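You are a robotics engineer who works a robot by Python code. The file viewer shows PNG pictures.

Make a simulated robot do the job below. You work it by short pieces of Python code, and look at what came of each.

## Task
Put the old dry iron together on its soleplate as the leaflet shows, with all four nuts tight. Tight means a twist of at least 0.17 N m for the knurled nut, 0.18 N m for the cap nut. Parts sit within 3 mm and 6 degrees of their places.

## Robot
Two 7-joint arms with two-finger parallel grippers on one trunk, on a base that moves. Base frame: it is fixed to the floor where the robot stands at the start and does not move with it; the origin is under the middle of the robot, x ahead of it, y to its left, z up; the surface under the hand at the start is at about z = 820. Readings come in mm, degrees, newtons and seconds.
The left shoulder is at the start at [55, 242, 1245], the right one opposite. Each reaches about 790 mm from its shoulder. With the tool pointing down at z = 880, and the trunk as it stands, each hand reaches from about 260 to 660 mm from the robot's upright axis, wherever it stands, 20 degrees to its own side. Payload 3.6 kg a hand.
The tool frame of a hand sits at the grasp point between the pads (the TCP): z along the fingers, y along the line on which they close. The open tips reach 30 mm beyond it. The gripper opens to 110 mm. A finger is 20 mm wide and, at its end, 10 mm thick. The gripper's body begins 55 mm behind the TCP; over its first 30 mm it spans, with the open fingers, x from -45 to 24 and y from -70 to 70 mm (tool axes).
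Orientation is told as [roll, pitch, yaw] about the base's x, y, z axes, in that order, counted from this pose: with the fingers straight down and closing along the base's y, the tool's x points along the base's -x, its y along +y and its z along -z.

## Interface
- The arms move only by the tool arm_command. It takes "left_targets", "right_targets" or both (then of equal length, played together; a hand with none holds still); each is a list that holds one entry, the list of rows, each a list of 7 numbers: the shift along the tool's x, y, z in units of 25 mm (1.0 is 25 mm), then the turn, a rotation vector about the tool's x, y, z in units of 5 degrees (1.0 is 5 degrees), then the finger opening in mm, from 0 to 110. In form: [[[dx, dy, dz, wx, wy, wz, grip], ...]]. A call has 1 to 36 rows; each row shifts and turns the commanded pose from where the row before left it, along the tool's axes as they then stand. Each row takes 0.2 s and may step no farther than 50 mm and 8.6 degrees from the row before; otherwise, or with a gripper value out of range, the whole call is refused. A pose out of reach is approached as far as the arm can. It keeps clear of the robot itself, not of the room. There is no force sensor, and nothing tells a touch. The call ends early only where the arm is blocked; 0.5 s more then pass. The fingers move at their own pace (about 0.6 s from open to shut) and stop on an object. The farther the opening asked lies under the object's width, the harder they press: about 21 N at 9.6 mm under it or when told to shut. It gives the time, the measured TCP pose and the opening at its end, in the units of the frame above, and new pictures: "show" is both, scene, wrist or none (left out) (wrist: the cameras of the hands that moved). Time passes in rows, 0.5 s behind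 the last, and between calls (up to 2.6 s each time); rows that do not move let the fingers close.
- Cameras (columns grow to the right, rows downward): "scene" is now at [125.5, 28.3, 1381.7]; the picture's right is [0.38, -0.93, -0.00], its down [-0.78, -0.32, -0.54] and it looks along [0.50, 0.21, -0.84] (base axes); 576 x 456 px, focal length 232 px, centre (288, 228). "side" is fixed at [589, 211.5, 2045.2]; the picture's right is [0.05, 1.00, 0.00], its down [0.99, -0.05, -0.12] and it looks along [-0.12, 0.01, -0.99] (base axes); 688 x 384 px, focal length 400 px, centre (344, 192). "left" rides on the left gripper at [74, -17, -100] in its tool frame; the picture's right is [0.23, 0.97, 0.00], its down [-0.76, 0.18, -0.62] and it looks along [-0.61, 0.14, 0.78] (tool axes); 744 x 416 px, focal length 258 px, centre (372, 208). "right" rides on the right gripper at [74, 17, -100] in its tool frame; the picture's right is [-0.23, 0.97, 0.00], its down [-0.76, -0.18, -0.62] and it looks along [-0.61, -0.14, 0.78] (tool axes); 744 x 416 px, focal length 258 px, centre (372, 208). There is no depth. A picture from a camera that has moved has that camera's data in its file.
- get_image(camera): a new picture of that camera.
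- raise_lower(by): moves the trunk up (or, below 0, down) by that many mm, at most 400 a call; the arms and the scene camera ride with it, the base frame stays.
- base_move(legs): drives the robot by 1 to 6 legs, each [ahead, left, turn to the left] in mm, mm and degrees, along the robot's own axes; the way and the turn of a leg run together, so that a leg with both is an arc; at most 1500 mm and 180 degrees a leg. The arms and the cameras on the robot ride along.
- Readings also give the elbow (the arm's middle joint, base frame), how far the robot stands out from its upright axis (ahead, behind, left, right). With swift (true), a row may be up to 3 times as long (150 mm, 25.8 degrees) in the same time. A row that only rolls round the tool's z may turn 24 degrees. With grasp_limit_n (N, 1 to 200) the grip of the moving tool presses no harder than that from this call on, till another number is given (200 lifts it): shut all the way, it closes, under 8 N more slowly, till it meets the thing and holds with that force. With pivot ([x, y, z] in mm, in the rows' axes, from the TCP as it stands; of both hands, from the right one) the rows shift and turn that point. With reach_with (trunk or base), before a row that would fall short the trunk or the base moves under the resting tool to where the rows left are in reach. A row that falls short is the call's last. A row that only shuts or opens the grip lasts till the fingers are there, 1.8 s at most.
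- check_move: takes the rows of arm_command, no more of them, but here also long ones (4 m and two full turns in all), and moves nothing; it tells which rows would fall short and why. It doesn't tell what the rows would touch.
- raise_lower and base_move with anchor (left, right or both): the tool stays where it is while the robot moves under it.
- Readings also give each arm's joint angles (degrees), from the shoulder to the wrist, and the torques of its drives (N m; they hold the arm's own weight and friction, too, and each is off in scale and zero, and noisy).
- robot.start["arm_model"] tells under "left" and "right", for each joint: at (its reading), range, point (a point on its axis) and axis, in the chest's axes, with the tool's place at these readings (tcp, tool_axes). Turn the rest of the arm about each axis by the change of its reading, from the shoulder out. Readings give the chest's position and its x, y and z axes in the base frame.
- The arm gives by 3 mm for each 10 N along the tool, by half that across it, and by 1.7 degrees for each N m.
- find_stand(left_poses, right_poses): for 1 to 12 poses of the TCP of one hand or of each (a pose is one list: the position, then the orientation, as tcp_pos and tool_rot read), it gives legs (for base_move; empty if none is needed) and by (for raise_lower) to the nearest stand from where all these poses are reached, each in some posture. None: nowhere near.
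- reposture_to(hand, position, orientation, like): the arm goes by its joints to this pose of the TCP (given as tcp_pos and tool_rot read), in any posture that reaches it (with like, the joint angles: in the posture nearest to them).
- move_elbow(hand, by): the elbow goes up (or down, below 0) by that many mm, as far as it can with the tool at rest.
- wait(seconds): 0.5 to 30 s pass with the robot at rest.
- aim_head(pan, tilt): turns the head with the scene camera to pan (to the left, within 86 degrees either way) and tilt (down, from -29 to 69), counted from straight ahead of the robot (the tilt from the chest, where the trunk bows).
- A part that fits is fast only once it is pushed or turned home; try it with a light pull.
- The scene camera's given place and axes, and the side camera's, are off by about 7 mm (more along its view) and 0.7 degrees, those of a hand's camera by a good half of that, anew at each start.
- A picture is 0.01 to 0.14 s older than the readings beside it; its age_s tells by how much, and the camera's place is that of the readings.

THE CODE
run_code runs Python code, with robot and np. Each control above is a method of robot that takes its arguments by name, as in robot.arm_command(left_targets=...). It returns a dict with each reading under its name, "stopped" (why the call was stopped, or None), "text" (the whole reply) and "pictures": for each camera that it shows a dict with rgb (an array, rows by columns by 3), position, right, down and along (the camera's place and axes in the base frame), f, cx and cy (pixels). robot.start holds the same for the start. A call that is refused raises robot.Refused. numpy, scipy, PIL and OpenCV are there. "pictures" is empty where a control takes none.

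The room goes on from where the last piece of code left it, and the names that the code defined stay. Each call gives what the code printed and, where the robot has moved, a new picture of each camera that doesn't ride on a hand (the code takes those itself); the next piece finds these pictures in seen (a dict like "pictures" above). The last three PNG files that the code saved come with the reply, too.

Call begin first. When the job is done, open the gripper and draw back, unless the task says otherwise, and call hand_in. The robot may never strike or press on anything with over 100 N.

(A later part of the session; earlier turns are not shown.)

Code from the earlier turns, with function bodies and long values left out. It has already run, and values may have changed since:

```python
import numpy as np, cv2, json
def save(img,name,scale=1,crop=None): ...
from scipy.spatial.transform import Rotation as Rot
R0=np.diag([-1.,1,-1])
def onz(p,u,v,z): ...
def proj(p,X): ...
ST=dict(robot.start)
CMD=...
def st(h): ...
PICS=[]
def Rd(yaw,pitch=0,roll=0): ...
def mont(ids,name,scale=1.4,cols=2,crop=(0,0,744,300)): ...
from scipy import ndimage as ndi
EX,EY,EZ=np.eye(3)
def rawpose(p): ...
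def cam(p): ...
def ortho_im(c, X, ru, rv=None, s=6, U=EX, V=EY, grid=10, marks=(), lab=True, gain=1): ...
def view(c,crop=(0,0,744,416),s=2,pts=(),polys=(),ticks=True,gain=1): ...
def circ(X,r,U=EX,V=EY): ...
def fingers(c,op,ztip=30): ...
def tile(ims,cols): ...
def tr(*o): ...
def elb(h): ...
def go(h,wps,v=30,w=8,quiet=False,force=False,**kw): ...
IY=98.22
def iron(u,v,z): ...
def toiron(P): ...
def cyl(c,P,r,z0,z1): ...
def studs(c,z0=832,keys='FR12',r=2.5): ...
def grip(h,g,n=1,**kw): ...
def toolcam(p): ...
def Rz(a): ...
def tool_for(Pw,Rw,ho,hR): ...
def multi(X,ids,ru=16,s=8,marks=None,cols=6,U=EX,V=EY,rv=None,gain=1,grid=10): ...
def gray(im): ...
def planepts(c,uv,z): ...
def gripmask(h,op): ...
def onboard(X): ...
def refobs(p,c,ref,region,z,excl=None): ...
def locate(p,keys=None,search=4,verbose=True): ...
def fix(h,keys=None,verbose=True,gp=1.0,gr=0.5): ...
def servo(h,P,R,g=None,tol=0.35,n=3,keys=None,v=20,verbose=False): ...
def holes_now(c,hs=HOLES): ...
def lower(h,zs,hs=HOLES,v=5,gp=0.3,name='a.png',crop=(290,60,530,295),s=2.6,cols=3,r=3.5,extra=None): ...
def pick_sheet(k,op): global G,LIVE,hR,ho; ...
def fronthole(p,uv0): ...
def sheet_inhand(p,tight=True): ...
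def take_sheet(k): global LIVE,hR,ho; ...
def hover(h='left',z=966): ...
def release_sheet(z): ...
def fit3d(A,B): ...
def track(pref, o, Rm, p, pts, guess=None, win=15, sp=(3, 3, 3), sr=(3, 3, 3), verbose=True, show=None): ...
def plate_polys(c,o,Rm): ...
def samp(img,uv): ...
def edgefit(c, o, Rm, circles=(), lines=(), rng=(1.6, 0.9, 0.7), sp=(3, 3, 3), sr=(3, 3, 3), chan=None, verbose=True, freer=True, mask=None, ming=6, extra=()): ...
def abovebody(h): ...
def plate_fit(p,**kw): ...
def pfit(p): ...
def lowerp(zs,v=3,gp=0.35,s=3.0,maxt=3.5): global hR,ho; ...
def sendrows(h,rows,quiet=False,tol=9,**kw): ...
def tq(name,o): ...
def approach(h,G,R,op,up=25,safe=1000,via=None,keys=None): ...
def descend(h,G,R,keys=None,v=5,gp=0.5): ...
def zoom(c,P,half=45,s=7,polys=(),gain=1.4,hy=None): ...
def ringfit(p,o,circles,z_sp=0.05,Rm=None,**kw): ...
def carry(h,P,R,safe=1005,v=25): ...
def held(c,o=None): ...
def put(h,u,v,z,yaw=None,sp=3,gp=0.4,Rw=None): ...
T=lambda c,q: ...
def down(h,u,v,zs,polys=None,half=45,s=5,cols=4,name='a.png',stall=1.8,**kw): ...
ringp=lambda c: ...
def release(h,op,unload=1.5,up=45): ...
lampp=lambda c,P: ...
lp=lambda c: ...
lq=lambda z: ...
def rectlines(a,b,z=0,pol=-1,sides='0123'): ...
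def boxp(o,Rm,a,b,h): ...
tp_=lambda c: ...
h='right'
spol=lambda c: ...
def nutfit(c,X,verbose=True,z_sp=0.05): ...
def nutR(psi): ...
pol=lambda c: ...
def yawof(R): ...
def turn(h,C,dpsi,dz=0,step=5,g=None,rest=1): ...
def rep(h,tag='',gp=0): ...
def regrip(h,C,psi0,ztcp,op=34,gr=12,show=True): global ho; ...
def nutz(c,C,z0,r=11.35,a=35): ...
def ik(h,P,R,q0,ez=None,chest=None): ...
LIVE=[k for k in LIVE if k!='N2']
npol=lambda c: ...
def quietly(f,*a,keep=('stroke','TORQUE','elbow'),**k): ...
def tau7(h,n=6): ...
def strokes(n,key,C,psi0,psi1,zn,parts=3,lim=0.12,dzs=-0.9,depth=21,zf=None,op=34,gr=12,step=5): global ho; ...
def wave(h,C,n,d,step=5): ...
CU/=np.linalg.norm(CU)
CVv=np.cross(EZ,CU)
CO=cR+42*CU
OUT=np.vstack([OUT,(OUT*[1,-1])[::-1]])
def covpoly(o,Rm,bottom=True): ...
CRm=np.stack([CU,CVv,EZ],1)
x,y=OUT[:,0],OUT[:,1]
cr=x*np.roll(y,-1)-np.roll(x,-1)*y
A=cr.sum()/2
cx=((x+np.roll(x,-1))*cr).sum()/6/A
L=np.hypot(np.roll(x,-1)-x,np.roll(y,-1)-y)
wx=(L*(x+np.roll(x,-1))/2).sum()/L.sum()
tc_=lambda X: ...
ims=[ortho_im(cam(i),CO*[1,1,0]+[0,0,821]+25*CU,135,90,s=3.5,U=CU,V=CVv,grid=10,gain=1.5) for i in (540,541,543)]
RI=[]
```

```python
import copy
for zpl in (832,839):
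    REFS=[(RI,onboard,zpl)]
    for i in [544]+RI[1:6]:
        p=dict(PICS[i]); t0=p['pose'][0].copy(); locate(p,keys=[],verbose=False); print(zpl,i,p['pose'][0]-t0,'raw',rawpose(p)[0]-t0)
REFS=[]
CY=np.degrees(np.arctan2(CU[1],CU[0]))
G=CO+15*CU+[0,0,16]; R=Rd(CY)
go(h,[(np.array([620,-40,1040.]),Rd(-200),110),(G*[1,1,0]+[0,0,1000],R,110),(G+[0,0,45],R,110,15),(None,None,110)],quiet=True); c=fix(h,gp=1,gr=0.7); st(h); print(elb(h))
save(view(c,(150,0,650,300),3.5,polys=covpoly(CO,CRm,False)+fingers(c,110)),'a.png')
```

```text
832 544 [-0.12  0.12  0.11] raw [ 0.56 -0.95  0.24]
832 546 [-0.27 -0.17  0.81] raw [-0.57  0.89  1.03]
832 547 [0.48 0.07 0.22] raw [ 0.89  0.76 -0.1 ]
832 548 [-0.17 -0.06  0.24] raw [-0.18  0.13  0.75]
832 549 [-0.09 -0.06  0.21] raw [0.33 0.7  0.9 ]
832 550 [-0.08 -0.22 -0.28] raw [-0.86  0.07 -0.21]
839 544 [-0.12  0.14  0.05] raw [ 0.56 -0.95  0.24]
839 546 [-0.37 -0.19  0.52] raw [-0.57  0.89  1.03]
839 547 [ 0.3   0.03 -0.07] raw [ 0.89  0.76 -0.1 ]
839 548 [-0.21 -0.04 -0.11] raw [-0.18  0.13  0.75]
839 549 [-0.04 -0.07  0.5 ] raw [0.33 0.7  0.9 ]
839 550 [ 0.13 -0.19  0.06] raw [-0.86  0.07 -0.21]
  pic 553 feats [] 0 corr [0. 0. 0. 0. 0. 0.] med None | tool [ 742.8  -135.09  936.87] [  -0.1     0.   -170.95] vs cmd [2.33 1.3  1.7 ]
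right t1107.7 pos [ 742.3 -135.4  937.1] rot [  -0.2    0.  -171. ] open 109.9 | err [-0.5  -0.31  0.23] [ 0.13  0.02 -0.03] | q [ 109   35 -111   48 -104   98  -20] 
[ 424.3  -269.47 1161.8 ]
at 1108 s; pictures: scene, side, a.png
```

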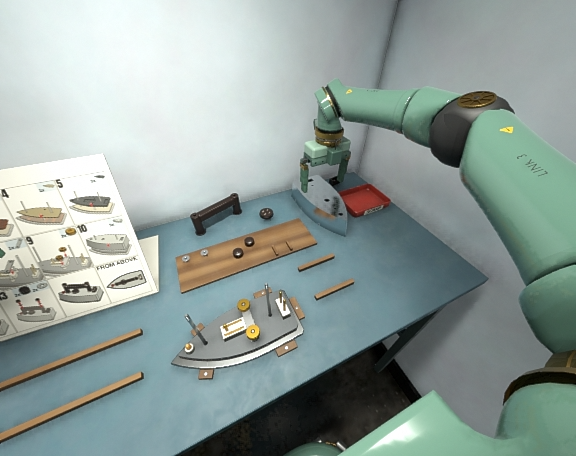

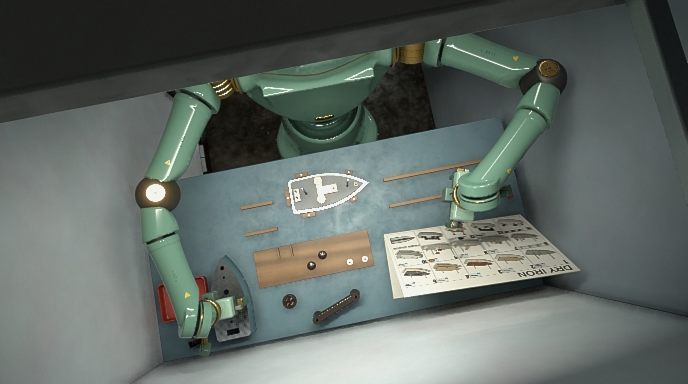

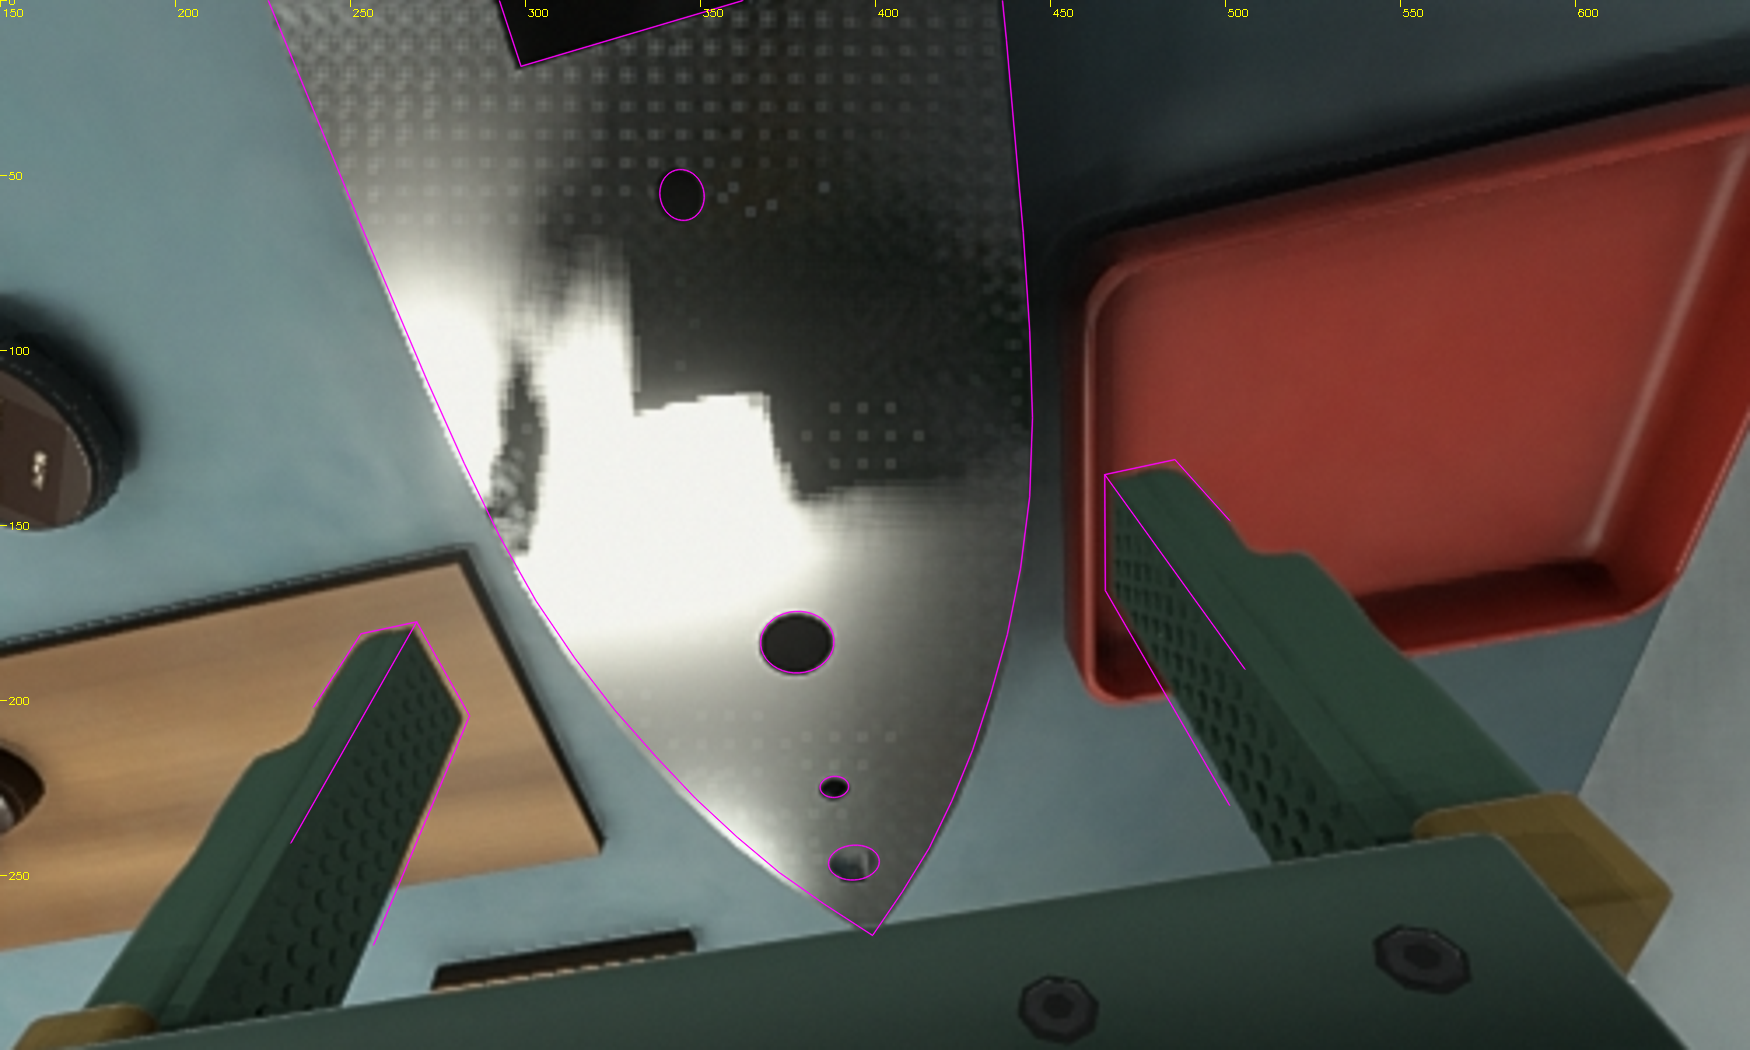

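```python
ccirc=[((84,0,0),3.3,1),((-42,0,0),3.3,1),((42,0,0),7.5,1),((111,0,0),6.4,1)]
o,Rm=edgefit(c,CO,CRm,circles=ccirc,sp=(2,2,0.7),sr=(0.02,0.02,1),ming=3)
us=np.arange(-65,131,5.);half=OUT[:15][::-1];hv=np.interp(us,half[:,0],half[:,1]);meas=[]
for sg in(1,-1):
    s_=np.arange(-3,3,0.05);P=np.stack([np.repeat(us[:,None],len(s_),1),sg*(hv[:,None]+s_),np.zeros((len(us),len(s_)))],-1)
    uv=proj(c,o+P@Rm.T);g=sum(ndi.gaussian_filter1d(samp(c['rgb'][...,k].astype(float),uv),3,axis=1,order=1,mode='nearest')**2 for k in range(3))
    meas.append(hv+s_[g.argmax(1)])
meas=np.array(meas);print(np.c_[us,meas.T].round(1).T)
```

```text
edgefit o [ 755.44 -133.69  875.06] rpy [  -0.      0.   -170.94] dr [ 0.09  0.26  0.17 -0.15] n 92 / 96 med 0.12299999999999998
[[-65.  -60.  -55.  -50.  -45.  -40.  -35.  -30.  -25.  -20.  -15.  -10.   -5.    0.    5.   10.   15.   20.   25.   30.   35.   40.   45.   50.   55.   60.
   65.   70.   75.   80.   85.   90.   95.  100.  105.  110.  115.  120.  125.  130. ]
 [ 50.   49.7  49.3  49.4  49.5  49.7  50.1  50.4  50.6  50.8  50.9  49.8  49.4  50.5  50.2  49.9  49.6  49.3  48.5  48.2  47.2  46.   42.6  44.   43.1  41.3
   40.   38.2  37.   34.9  32.9  30.7  28.5  25.6  23.2  20.3  17.6  14.2  11.5   8.2]
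 [ 48.9  46.7  49.1  49.5  49.8  50.1  50.3  50.6  50.8  51.3  51.2  51.1  51.   50.6  49.4  49.3  50.   49.6  48.8  48.3  47.4  46.4  45.2  44.1  43.   41.3
   39.8  38.3  36.7  34.6  32.9  30.7  28.3  26.1  23.1  20.4  17.4  10.9  10.8   7.6]]
at 1108 s; pictures: none, as the robot has not moved
```

```python
HALF=np.array([(141.5,0),(130,7.9),(120,14.2),(110,20.35),(100,25.85),(90,30.7),(80,34.75),(70,38.25),(60,41.3),(50,44.05),(40,46.3),(30,48.2),(20,49.45),(10,50.2),(0,50.75),(-13,51.05),(-30,50.5),(-50,49.55),(-83.5,48.0),(-89.5,42.5)])
OUT=np.vstack([HALF,(HALF*[1,-1])[::-1]])
def covlines(u0,u1):
    L=[]
    for A,B in zip(OUT[:-1],OUT[1:]):
        if np.linalg.norm(A-B)>0 and min(A[0],B[0])>=u0 and max(A[0],B[0])<=u1:
            d=(B-A)/np.linalg.norm(B-A); L.append(((*A,0),(*B,0),(d[1],-d[0],0),0))
    return L
wl=[((-62.5,-17,0),(-62.5,17,0),(1,0,0),1)]
def covfit(c,o,Rm,sp=(2,2,1),sr=(0.02,0.02,1),circles=None,lines=None,**k):
    return edgefit(c,o,Rm,circles=ccirc if circles is None else circles,lines=covlines(-50,0)+wl if lines is None else lines,sp=sp,sr=sr,ming=3,**k)
o,Rm=covfit(c,o,Rm)
CO2=o.copy();CR2=Rm.copy(); CO2[2]=874.6
R=Rd(np.degrees(np.arctan2(Rm[1,0],Rm[0,0]))); G=CO2+15*Rm[:,0]+[0,0,16]
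go(h,[(G+[0,0,19],R,110,6),(None,None,110)],quiet=True); c=fix(h,gp=0.5,gr=0.4)
o,Rm=covfit(c,CO2,CR2,circles=ccirc[:3]); rel=c['R'].T@(o-c['t']); print('rel',rel)
CMD[h][0]=CMD[h][0]-0.6*(o-CO2)*[1,1,0]
go(h,[(G,R,110,4),(None,None,110)],quiet=True); c=fix(h,gp=0,gr=0)
o,Rm=covfit(c,o,Rm,circles=ccirc[1:3]); rel=c['R'].T@(o-c['t']); print('rel',rel)
i1=view(c,(200,0,560,280),2.6,polys=covpoly(o,Rm,False)+fingers(c,110),gain=1.5)
grip(h,90,2); c2=fix(h,gp=0,gr=0)
ho=rel*[1,0,1];hR=c['R'].T@Rm
ho,hR=covfit(toolcam(PICS[-1]),ho,hR,sp=(2,2,1),sr=(1,1,1),circles=ccirc[1:3])
cpol=lambda c:covpoly(T(c,(0,0,0)),c['R']@hR,False)
i2=view(c2,(200,0,560,280),2.6,polys=cpol(c2),gain=1.5)
save(tile([i1,i2],2),'a.png')
```

```text
edgefit o [ 755.29 -133.66  874.91] rpy [  -0.     -0.   -170.91] dr [ 0.09  0.26  0.19 -0.14] n 142 / 147 med 0.183
  pic 554 feats [] 0 corr [0. 0. 0. 0. 0. 0.] med None | tool [ 739.74 -135.    908.21] [  -0.16   -0.06 -170.95] vs cmd [-0.74  1.03 -1.39]
   edgefit o [ 755.41 -132.98  874.95] rpy [  -0.01   -0.   -170.96] dr [0.59 0.29 0.16] n 114 / 123 med 0.141
rel [15.82  0.56 33.24]
  pic 555 feats [] 0 corr [0. 0. 0. 0. 0. 0.] med None | tool [ 739.99 -135.54  889.77] [  -0.12   -0.   -170.93] vs cmd [-0.48  0.49 -0.83]
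   edgefit o [ 754.91 -133.68  874.68] rpy [  -0.01   -0.01 -170.9 ] dr [0.31 0.22] n 94 / 99 med 0.165
rel [15.03  0.55 15.09]
   grip 90 -> 102.0
  pic 556 feats [] 0 corr [0. 0. 0. 0. 0. 0.] med None | tool [ 740.43 -137.64  890.37] [   0.28   -0.25 -170.89] vs cmd [-0.04 -1.62 -0.23]
   edgefit o [14.97  0.1  15.22] rpy [-0.48  0.14  0.04] dr [0.28 0.18] n 94 / 99 med 0.132
at 1111 s; pictures: scene, side, a.png
```

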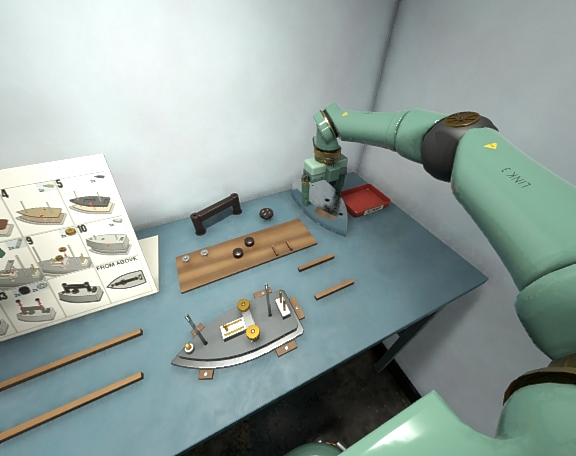

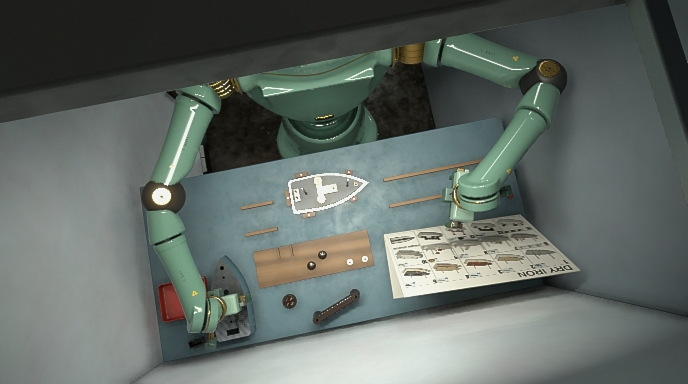

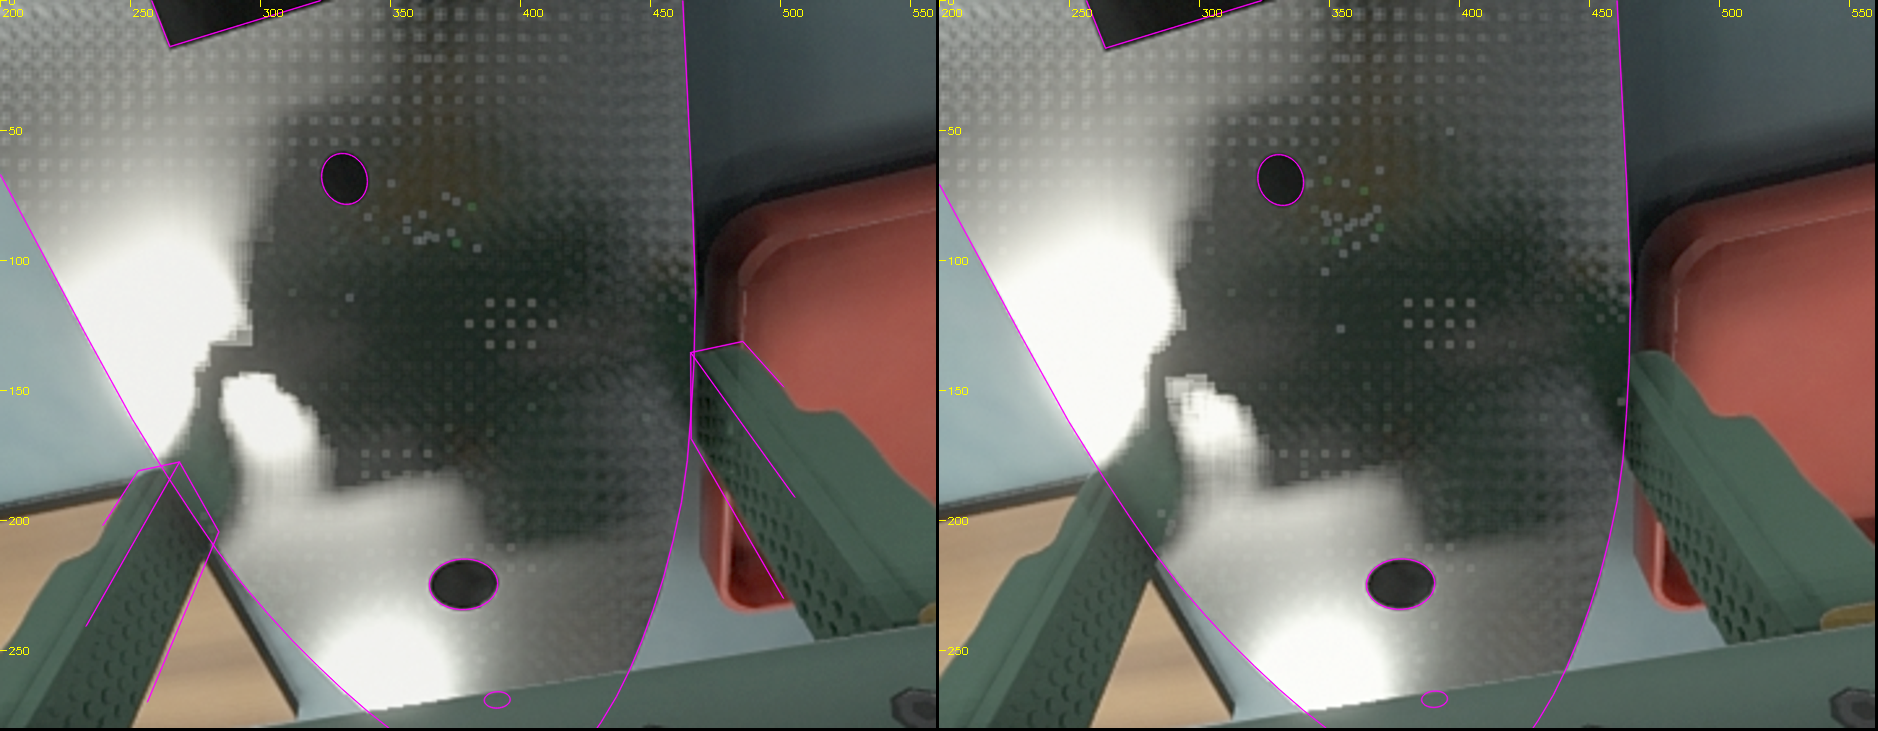

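```python
def covhand(verbose=True,sp=(3,2,3),sr=(2,4,2),rng=(2.5,1.2,0.7),**k):
    global ho,hR
    ho,hR=covfit(toolcam(PICS[-1]),ho,hR,sp=sp,sr=sr,circles=ccirc[1:3],rng=rng,verbose=verbose,**k)
t,R=CMD[h]; ims=[]
for dz in (4,12,12.01):
    go(h,[(t+[0,0,dz],None,None,2),(None,None,None),(None,None,None)],quiet=True); c=fix(h,gp=0,gr=0,verbose=False); print(dz,c['t'][2],ST[h+'_opening'],ST['t']); covhand()
    ims.append(view(c,(200,0,560,280),1.8,polys=cpol(c),gain=1.5))
save(tile(ims,3),'a.png')
```

```text
4 892.9930082664066 102.0 1112.2
   edgefit o [14.97  0.08 15.18] rpy [-0.41  0.22  0.05] dr [0.29 0.18] n 93 / 99 med 0.126
12 901.6139641893617 102.0 1113.5
   edgefit o [14.97  0.1  15.18] rpy [-0.49  0.14  0.08] dr [0.29 0.22] n 93 / 99 med 0.126
12.01 901.5140079642199 102.0 1114.2
   edgefit o [14.95  0.1  15.18] rpy [-0.47  0.17  0.07] dr [0.29 0.22] n 94 / 99 med 0.12299999999999998
at 1114 s; pictures: scene, side, a.png
```

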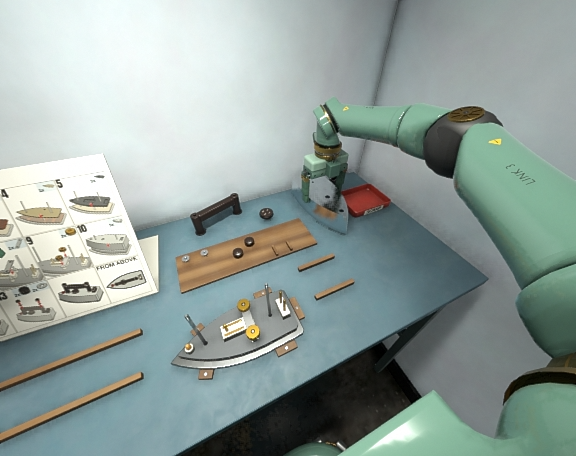

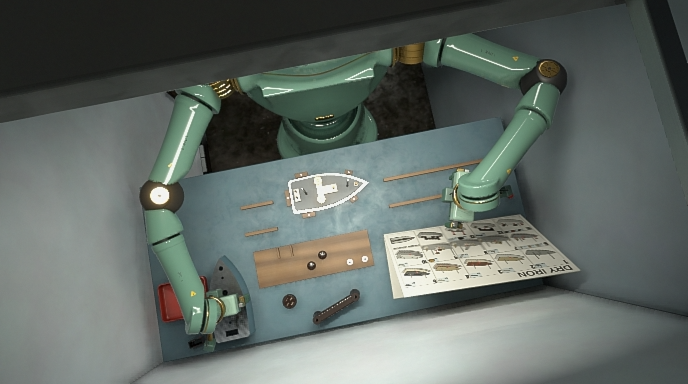

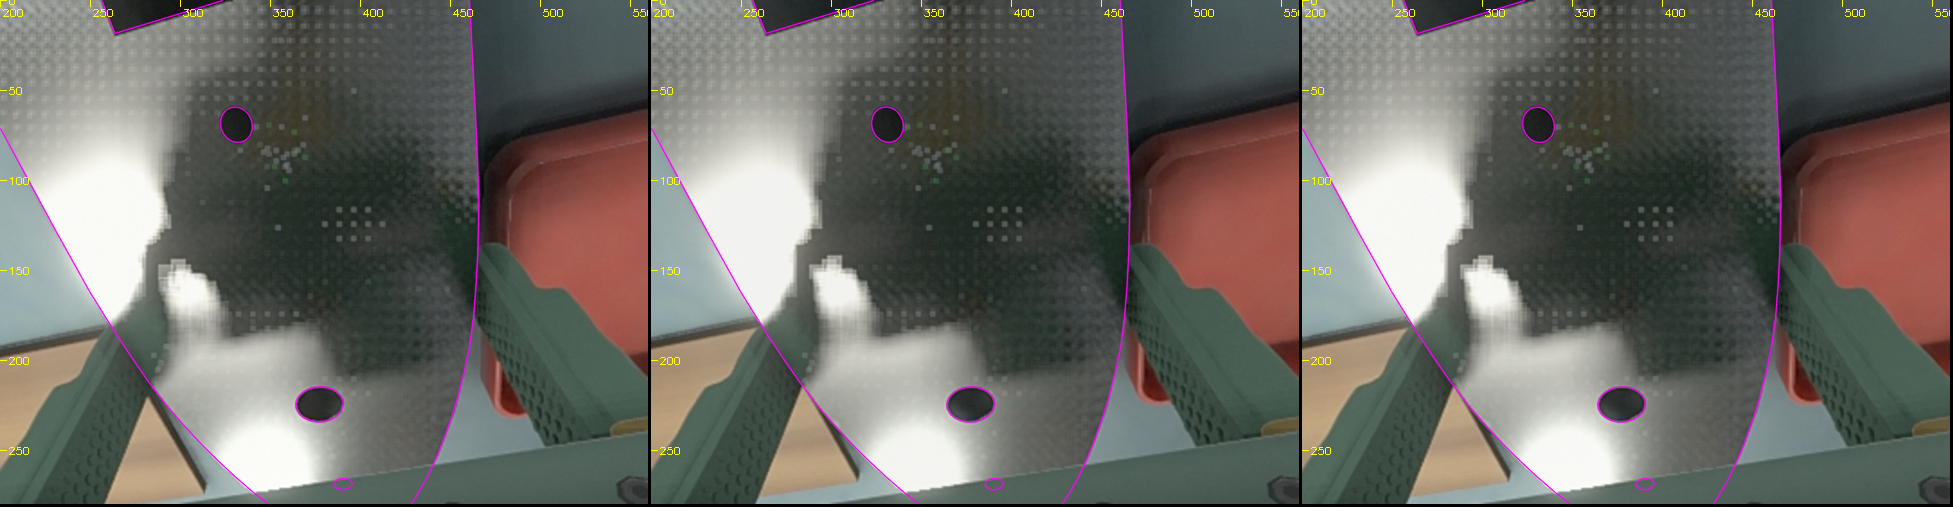

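```python
t,R=CMD[h]
P1,R1=tool_for(iron(0,0,1027),Rz(IY),ho,hR)
go(h,[(t+[0,0,20],None,None,8),(np.array([t[0]-15,t[1],1042]),None,None,15)],quiet=True); c=fix(h,gp=0,gr=0,verbose=False); covhand()
go(h,[(np.array([620,-30,1044.]),Rd(-215),None,15),(P1,R1,None,15),(None,None,None),(None,None,None)],quiet=True,w=4)
REFS=[(RI,onboard,836)]; LIVE0=list(LIVE); LIVE=[]
c=fix(h,gp=1,gr=0.7); covhand(); st(h); print(held(c))
save(view(c,(0,0,744,300),2.5,polys=cpol(c)+studs(c,940,'FR'),gain=1.3),'a.png')
```

```text
edgefit o [14.99  0.16 15.33] rpy [-0.87 -0.1   0.15] dr [-0.24  0.58] n 88 / 99 med 0.174
  pic 561 feats [] 20 corr [-0.37 -0.31 -0.43  0.    0.01 -0.01] med 0.09 | tool [ 431.1   153.19 1040.58] [ 0.3   0.39 98.74] vs cmd [ 0.14  0.06 -1.64]
   edgefit o [15.01  0.03 14.95] rpy [-0.14 -0.74  0.1 ] dr [-0.29 -0.04] n 89 / 99 med 0.24599999999999997
right t1123.6 pos [ 431.8  154.  1041.2] rot [ 0.2  0.4 98.7] open 102.0 | err [0.7  0.81 0.62] [-0.16 -0.17  0.14] | q [ 118   21  -88  116 -108  111  149] 
[  -0.18   -0.43 1025.74]
at 1124 s; pictures: scene, side, a.png
```

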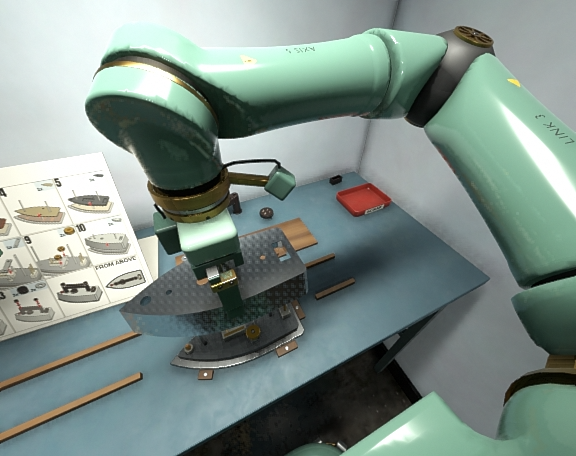

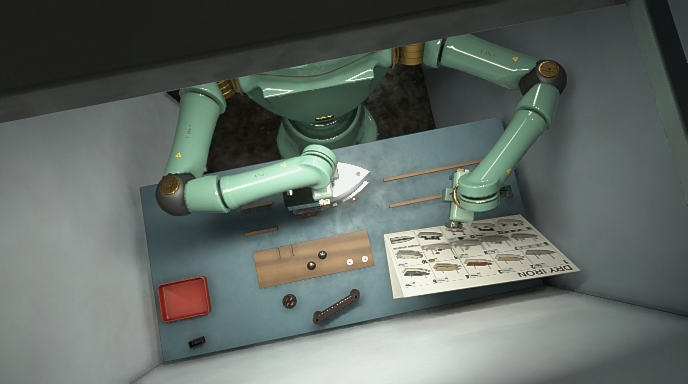

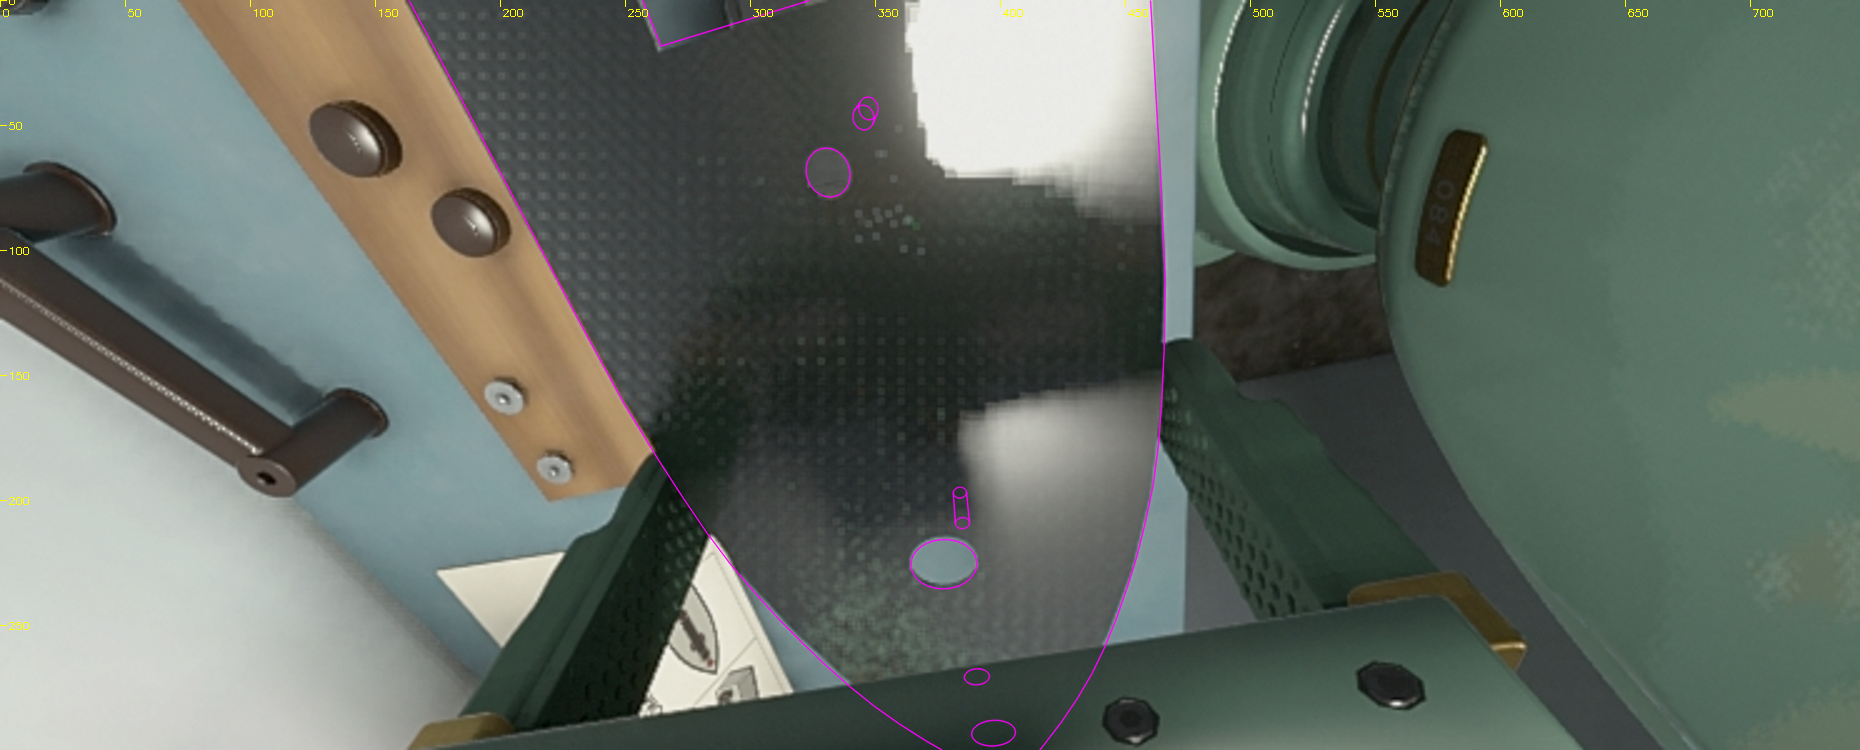

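```python
ccirc=[((84,0,0),3.4,0),((-42,0,0),3.55,0),((42,0,0),7.6,0),((111,0,0),6.4,0)]; wl=[((-62.5,-17,0),(-62.5,17,0),(1,0,0),0)]
HO0=np.array([14.96,0.1,15.18]); HR0=R0@Rot.from_euler('xyz',[-0.45,0.17,0.06],degrees=True).as_matrix()
for i in (557,559,560,561):
    covfit(toolcam(PICS[i]),HO0,HR0,sp=(3,2,3),sr=(2,4,2),circles=ccirc[1:3],rng=(1.0,0.7))
ho,hR=HO0.copy(),HR0.copy()
def holes(c): 
    a,b=toiron(T(c,(-42,0,0))),toiron(T(c,(84,0,0))); print('     R hole',a-[-42,0,0],'F hole',b-[84,0,0]); return a,b
ims=[]
for z in (1010,990,975,968):
    c=put(h,0,0,z,sp=6,gp=0.4); holes(c); ims.append(zoom(c,T(c,(-42,0,0)),30,7,polys=cpol(c)+[(p,(0,255,0)) for p in studs(c,950,'R',2.9)],gain=2))
covfit(toolcam(PICS[-1]),HO0,HR0,sp=(3,2,3),sr=(2,4,2),circles=ccirc[1:3],rng=(1.0,0.7))
save(tile(ims,4),'a.png')
```

```text
edgefit o [14.96  0.08 15.19] rpy [-0.42  0.23  0.05] dr [0.04 0.08] n 93 / 99 med 0.132
   edgefit o [14.95  0.1  15.18] rpy [-0.49  0.16  0.08] dr [0.04 0.12] n 94 / 99 med 0.126
   edgefit o [14.96  0.07 15.28] rpy [-0.64  0.09 -0.03] dr [0.12 0.31] n 94 / 99 med 0.138
   edgefit o [14.92  0.09 15.56] rpy [-0.29  0.39  0.11] dr [0.13 0.09] n 94 / 99 med 0.129
  put 1010 562 part at [  -0.38    1.   1010.59] e [-0.98 -0.52  0.59] open 102.0 tau [14.38  8.35 -1.89]
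     R hole [  -0.38    1.05 1010.6 ] F hole [  -0.38    0.9  1010.58]
  put 990 563 part at [ -0.91   0.74 989.6 ] e [-0.49 -1.05 -0.34] open 102.0 tau [14.13  8.56 -1.43]
     R hole [ -0.91   0.82 989.44] F hole [ -0.91   0.58 989.93]
  put 975 564 part at [ -0.55   0.72 974.49] e [-0.55 -0.69 -0.45] open 102.0 tau [14.1   8.42 -1.19]
     R hole [ -0.55   0.76 974.32] F hole [ -0.55   0.66 974.82]
  put 968 565 part at [  0.51   0.75 967.63] e [-0.83  0.39 -0.36] open 102.0 tau [13.97  8.43 -1.23]
     R hole [  0.51   0.83 967.63] F hole [  0.51   0.6  967.64]
   edgefit o [14.91  0.13 15.25] rpy [-0.93  0.69  0.09] dr [0.13 0.16] n 94 / 99 med 0.23099999999999998
at 1128 s; pictures: scene, side, a.png
```

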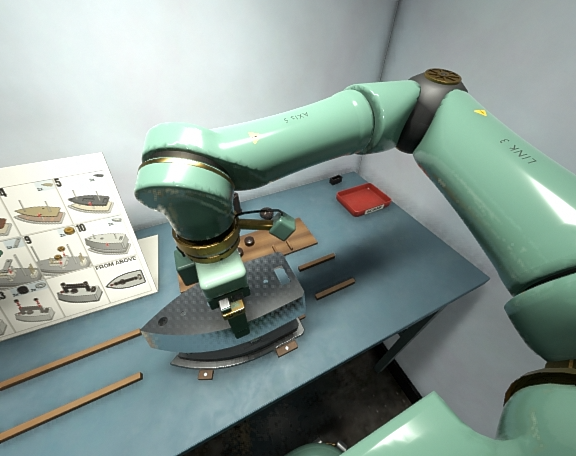

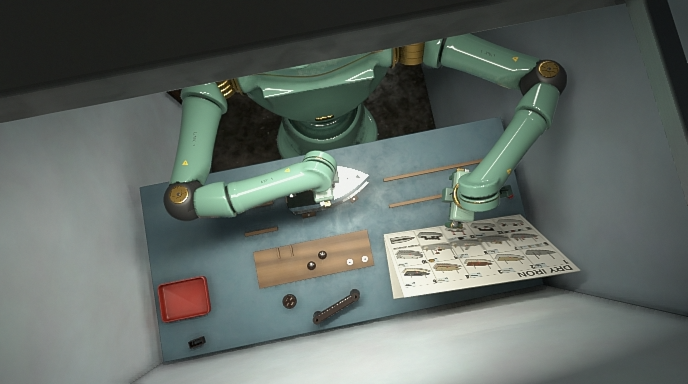

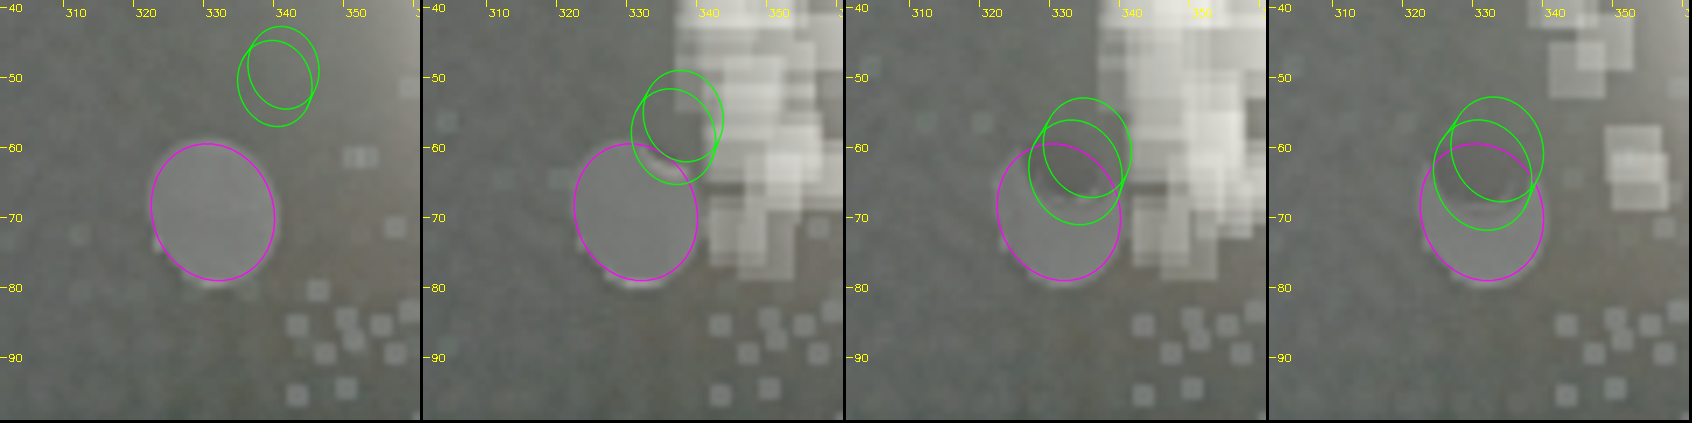

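```python
def covdown(zs,gp=0.35,stall=1.6,sp=2):
    ims=[]
    for z in zs:
        c=put(h,0,0,z,sp=sp,gp=gp); a,b=holes(c)
        o,Rm=covfit(toolcam(PICS[-1]),HO0,HR0,sp=(3,2,3),sr=(2,4,2),circles=ccirc[2:3],lines=covlines(-50,0)+covlines(30,60)+wl,rng=(1.6,0.9,0.7))
        ims.append(view(c,(280,20,420,260),2.4,polys=cpol(c)+[(p,(0,255,0)) for p in studs(c,950,'R',2.9)],gain=2,ticks=False))
        pit=Rot.from_matrix(R0@Rm).as_euler('xyz',degrees=True)[1]
        if held(c)[2]-z>stall or abs(pit-0.2)>1.3: print('STALL/TILT');break
    save(tile(ims,min(5,len(ims))),'a.png'); return c
c=covdown([964.5,962,960,958,955.5])
```

```text
put 964.5 566 part at [ -0.06  -0.23 964.75] e [ 0.21 -0.04  0.25] open 102.0 tau [14.06  8.26 -0.96]
     R hole [ -0.06  -0.17 964.73] F hole [ -0.06  -0.35 964.78]
   edgefit o [14.51  0.02 15.12] rpy [-0.32  0.86  0.27] dr [0.33] n 95 / 99 med 0.21
  put 962 567 part at [  0.89   0.3  961.94] e [-0.46  0.82 -0.05] open 102.0 tau [14.03  8.33 -1.2 ]
     R hole [  0.89   0.38 961.91] F hole [  0.89   0.14 962.01]
   edgefit o [14.54  0.11 15.45] rpy [-0.36  0.29  0.1 ] dr [0.35] n 94 / 99 med 0.126
  put 960 568 part at [  0.15   0.21 960.74] e [-0.26  0.12  0.74] open 102.0 tau [14.42  8.42 -1.07]
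     R hole [  0.15   0.26 960.76] F hole [  0.15   0.12 960.71]
   edgefit o [14.52  0.21 15.56] rpy [-0.65  0.29  0.1 ] dr [0.22] n 94 / 99 med 0.153
  put 958 569 part at [  0.    -0.22 957.37] e [ 0.33  0.07 -0.65] open 102.0 tau [14.13  8.68 -0.86]
     R hole [  0.    -0.18 957.42] F hole [  0.    -0.31 957.26]
   edgefit o [15.44  0.1  15.28] rpy [-0.24 -0.14  0.18] dr [0.07] n 93 / 99 med 0.129
  put 955.5 570 part at [  0.31   0.15 955.12] e [-0.09  0.31 -0.4 ] open 102.0 tau [14.91  8.38 -0.83]
     R hole [  0.31   0.21 955.16] F hole [  0.31   0.04 955.04]
   edgefit o [14.51  0.07 15.45] rpy [-0.25  0.32  0.07] dr [0.36] n 95 / 99 med 0.138
at 1131 s; pictures: scene, side, a.png
```

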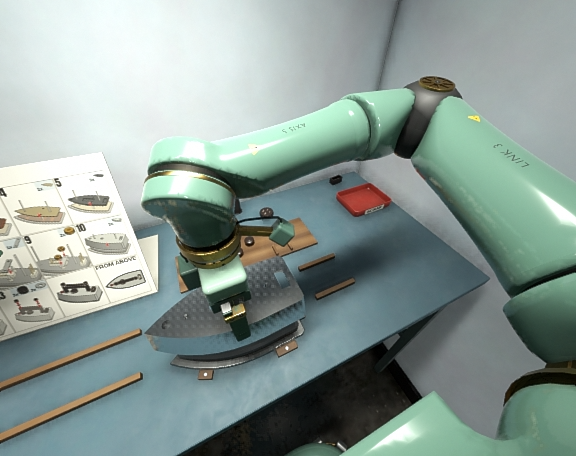

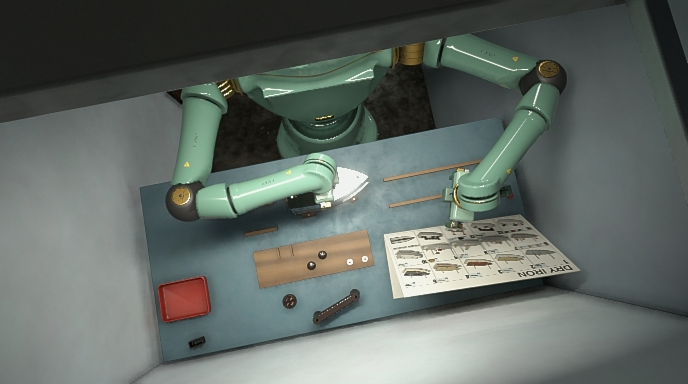

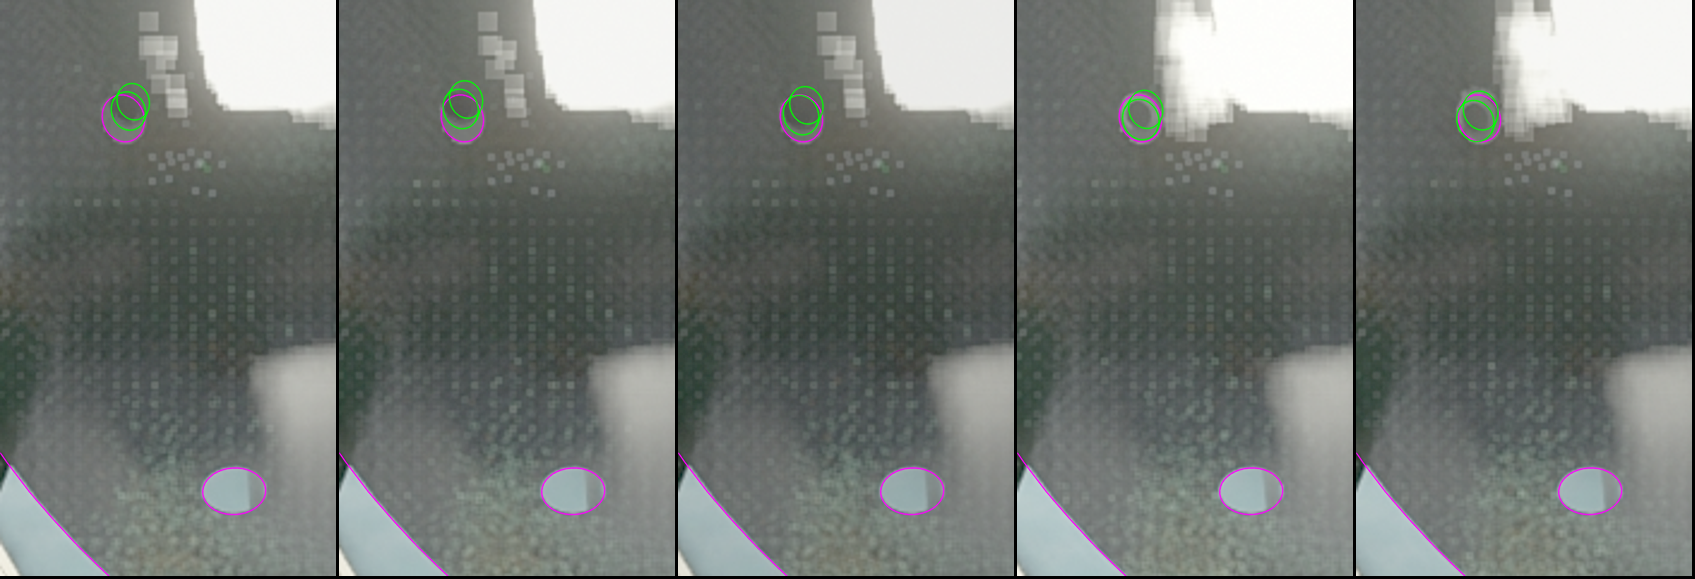

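```python
c=covdown([952,949,947,945,943,940,935],gp=0.3)
```

```text
put 952 571 part at [ -0.28   0.32 950.85] e [-0.17 -0.29 -1.17] open 102.0 tau [14.48  8.49 -0.79]
     R hole [ -0.28   0.39 950.9 ] F hole [ -0.28   0.2  950.75]
   edgefit o [14.52  0.16 15.5 ] rpy [-0.47  0.24  0.12] dr [0.3] n 94 / 99 med 0.129
  put 949 572 part at [ -0.03  -0.39 948.75] e [ 0.36  0.   -0.23] open 102.0 tau [14.21  8.51 -0.9 ]
     R hole [ -0.03  -0.29 948.7 ] F hole [ -0.03  -0.58 948.86]
   edgefit o [14.52  0.18 15.51] rpy [-0.51  0.26  0.11] dr [0.28] n 94 / 99 med 0.11699999999999999
  put 947 573 part at [ -0.28   0.27 947.18] e [-0.27 -0.33  0.19] open 102.0 tau [14.18  8.44 -0.79]
     R hole [ -0.28   0.36 947.15] F hole [ -0.28   0.07 947.24]
   edgefit o [14.5   0.18 15.53] rpy [-0.56  0.27  0.11] dr [0.27] n 94 / 99 med 0.11399999999999999
  put 945 574 part at [ -0.08   0.2  946.02] e [-0.19 -0.09  1.  ] open 102.0 tau [14.71  8.64 -0.83]
     R hole [ -0.08   0.03 946.05] F hole [ -0.08   0.53 945.95]
   edgefit o [14.53  0.24 15.56] rpy [-0.66  0.25  0.14] dr [0.16] n 95 / 99 med 0.135
  put 943 575 part at [  0.25  -0.24 943.15] e [0.2  0.28 0.15] open 102.0 tau [14.47  8.48 -0.59]
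     R hole [  0.25  -0.43 943.16] F hole [  0.24   0.13 943.13]
   edgefit o [14.52  0.18 15.51] rpy [-0.51  0.25  0.13] dr [0.19] n 94 / 99 med 0.141
  put 940 576 part at [  0.19  -0.35 940.25] e [0.31 0.25 0.24] open 102.0 tau [14.3   8.36 -0.55]
     R hole [  0.19  -0.53 940.27] F hole [  0.19   0.02 940.2 ]
   edgefit o [14.54  0.15 15.51] rpy [-0.47  0.28  0.1 ] dr [0.23] n 95 / 99 med 0.162
  put 935 577 part at [ -0.25  -0.08 935.32] e [ 0.01 -0.19  0.25] open 102.0 tau [13.9   8.14 -0.46]
     R hole [ -0.25  -0.24 935.49] F hole [ -0.25   0.25 934.97]
   edgefit o [14.54  0.13 15.48] rpy [-0.42  0.26  0.09] dr [0.25] n 95 / 99 med 0.159
at 1136 s; pictures: scene, side, a.png
```

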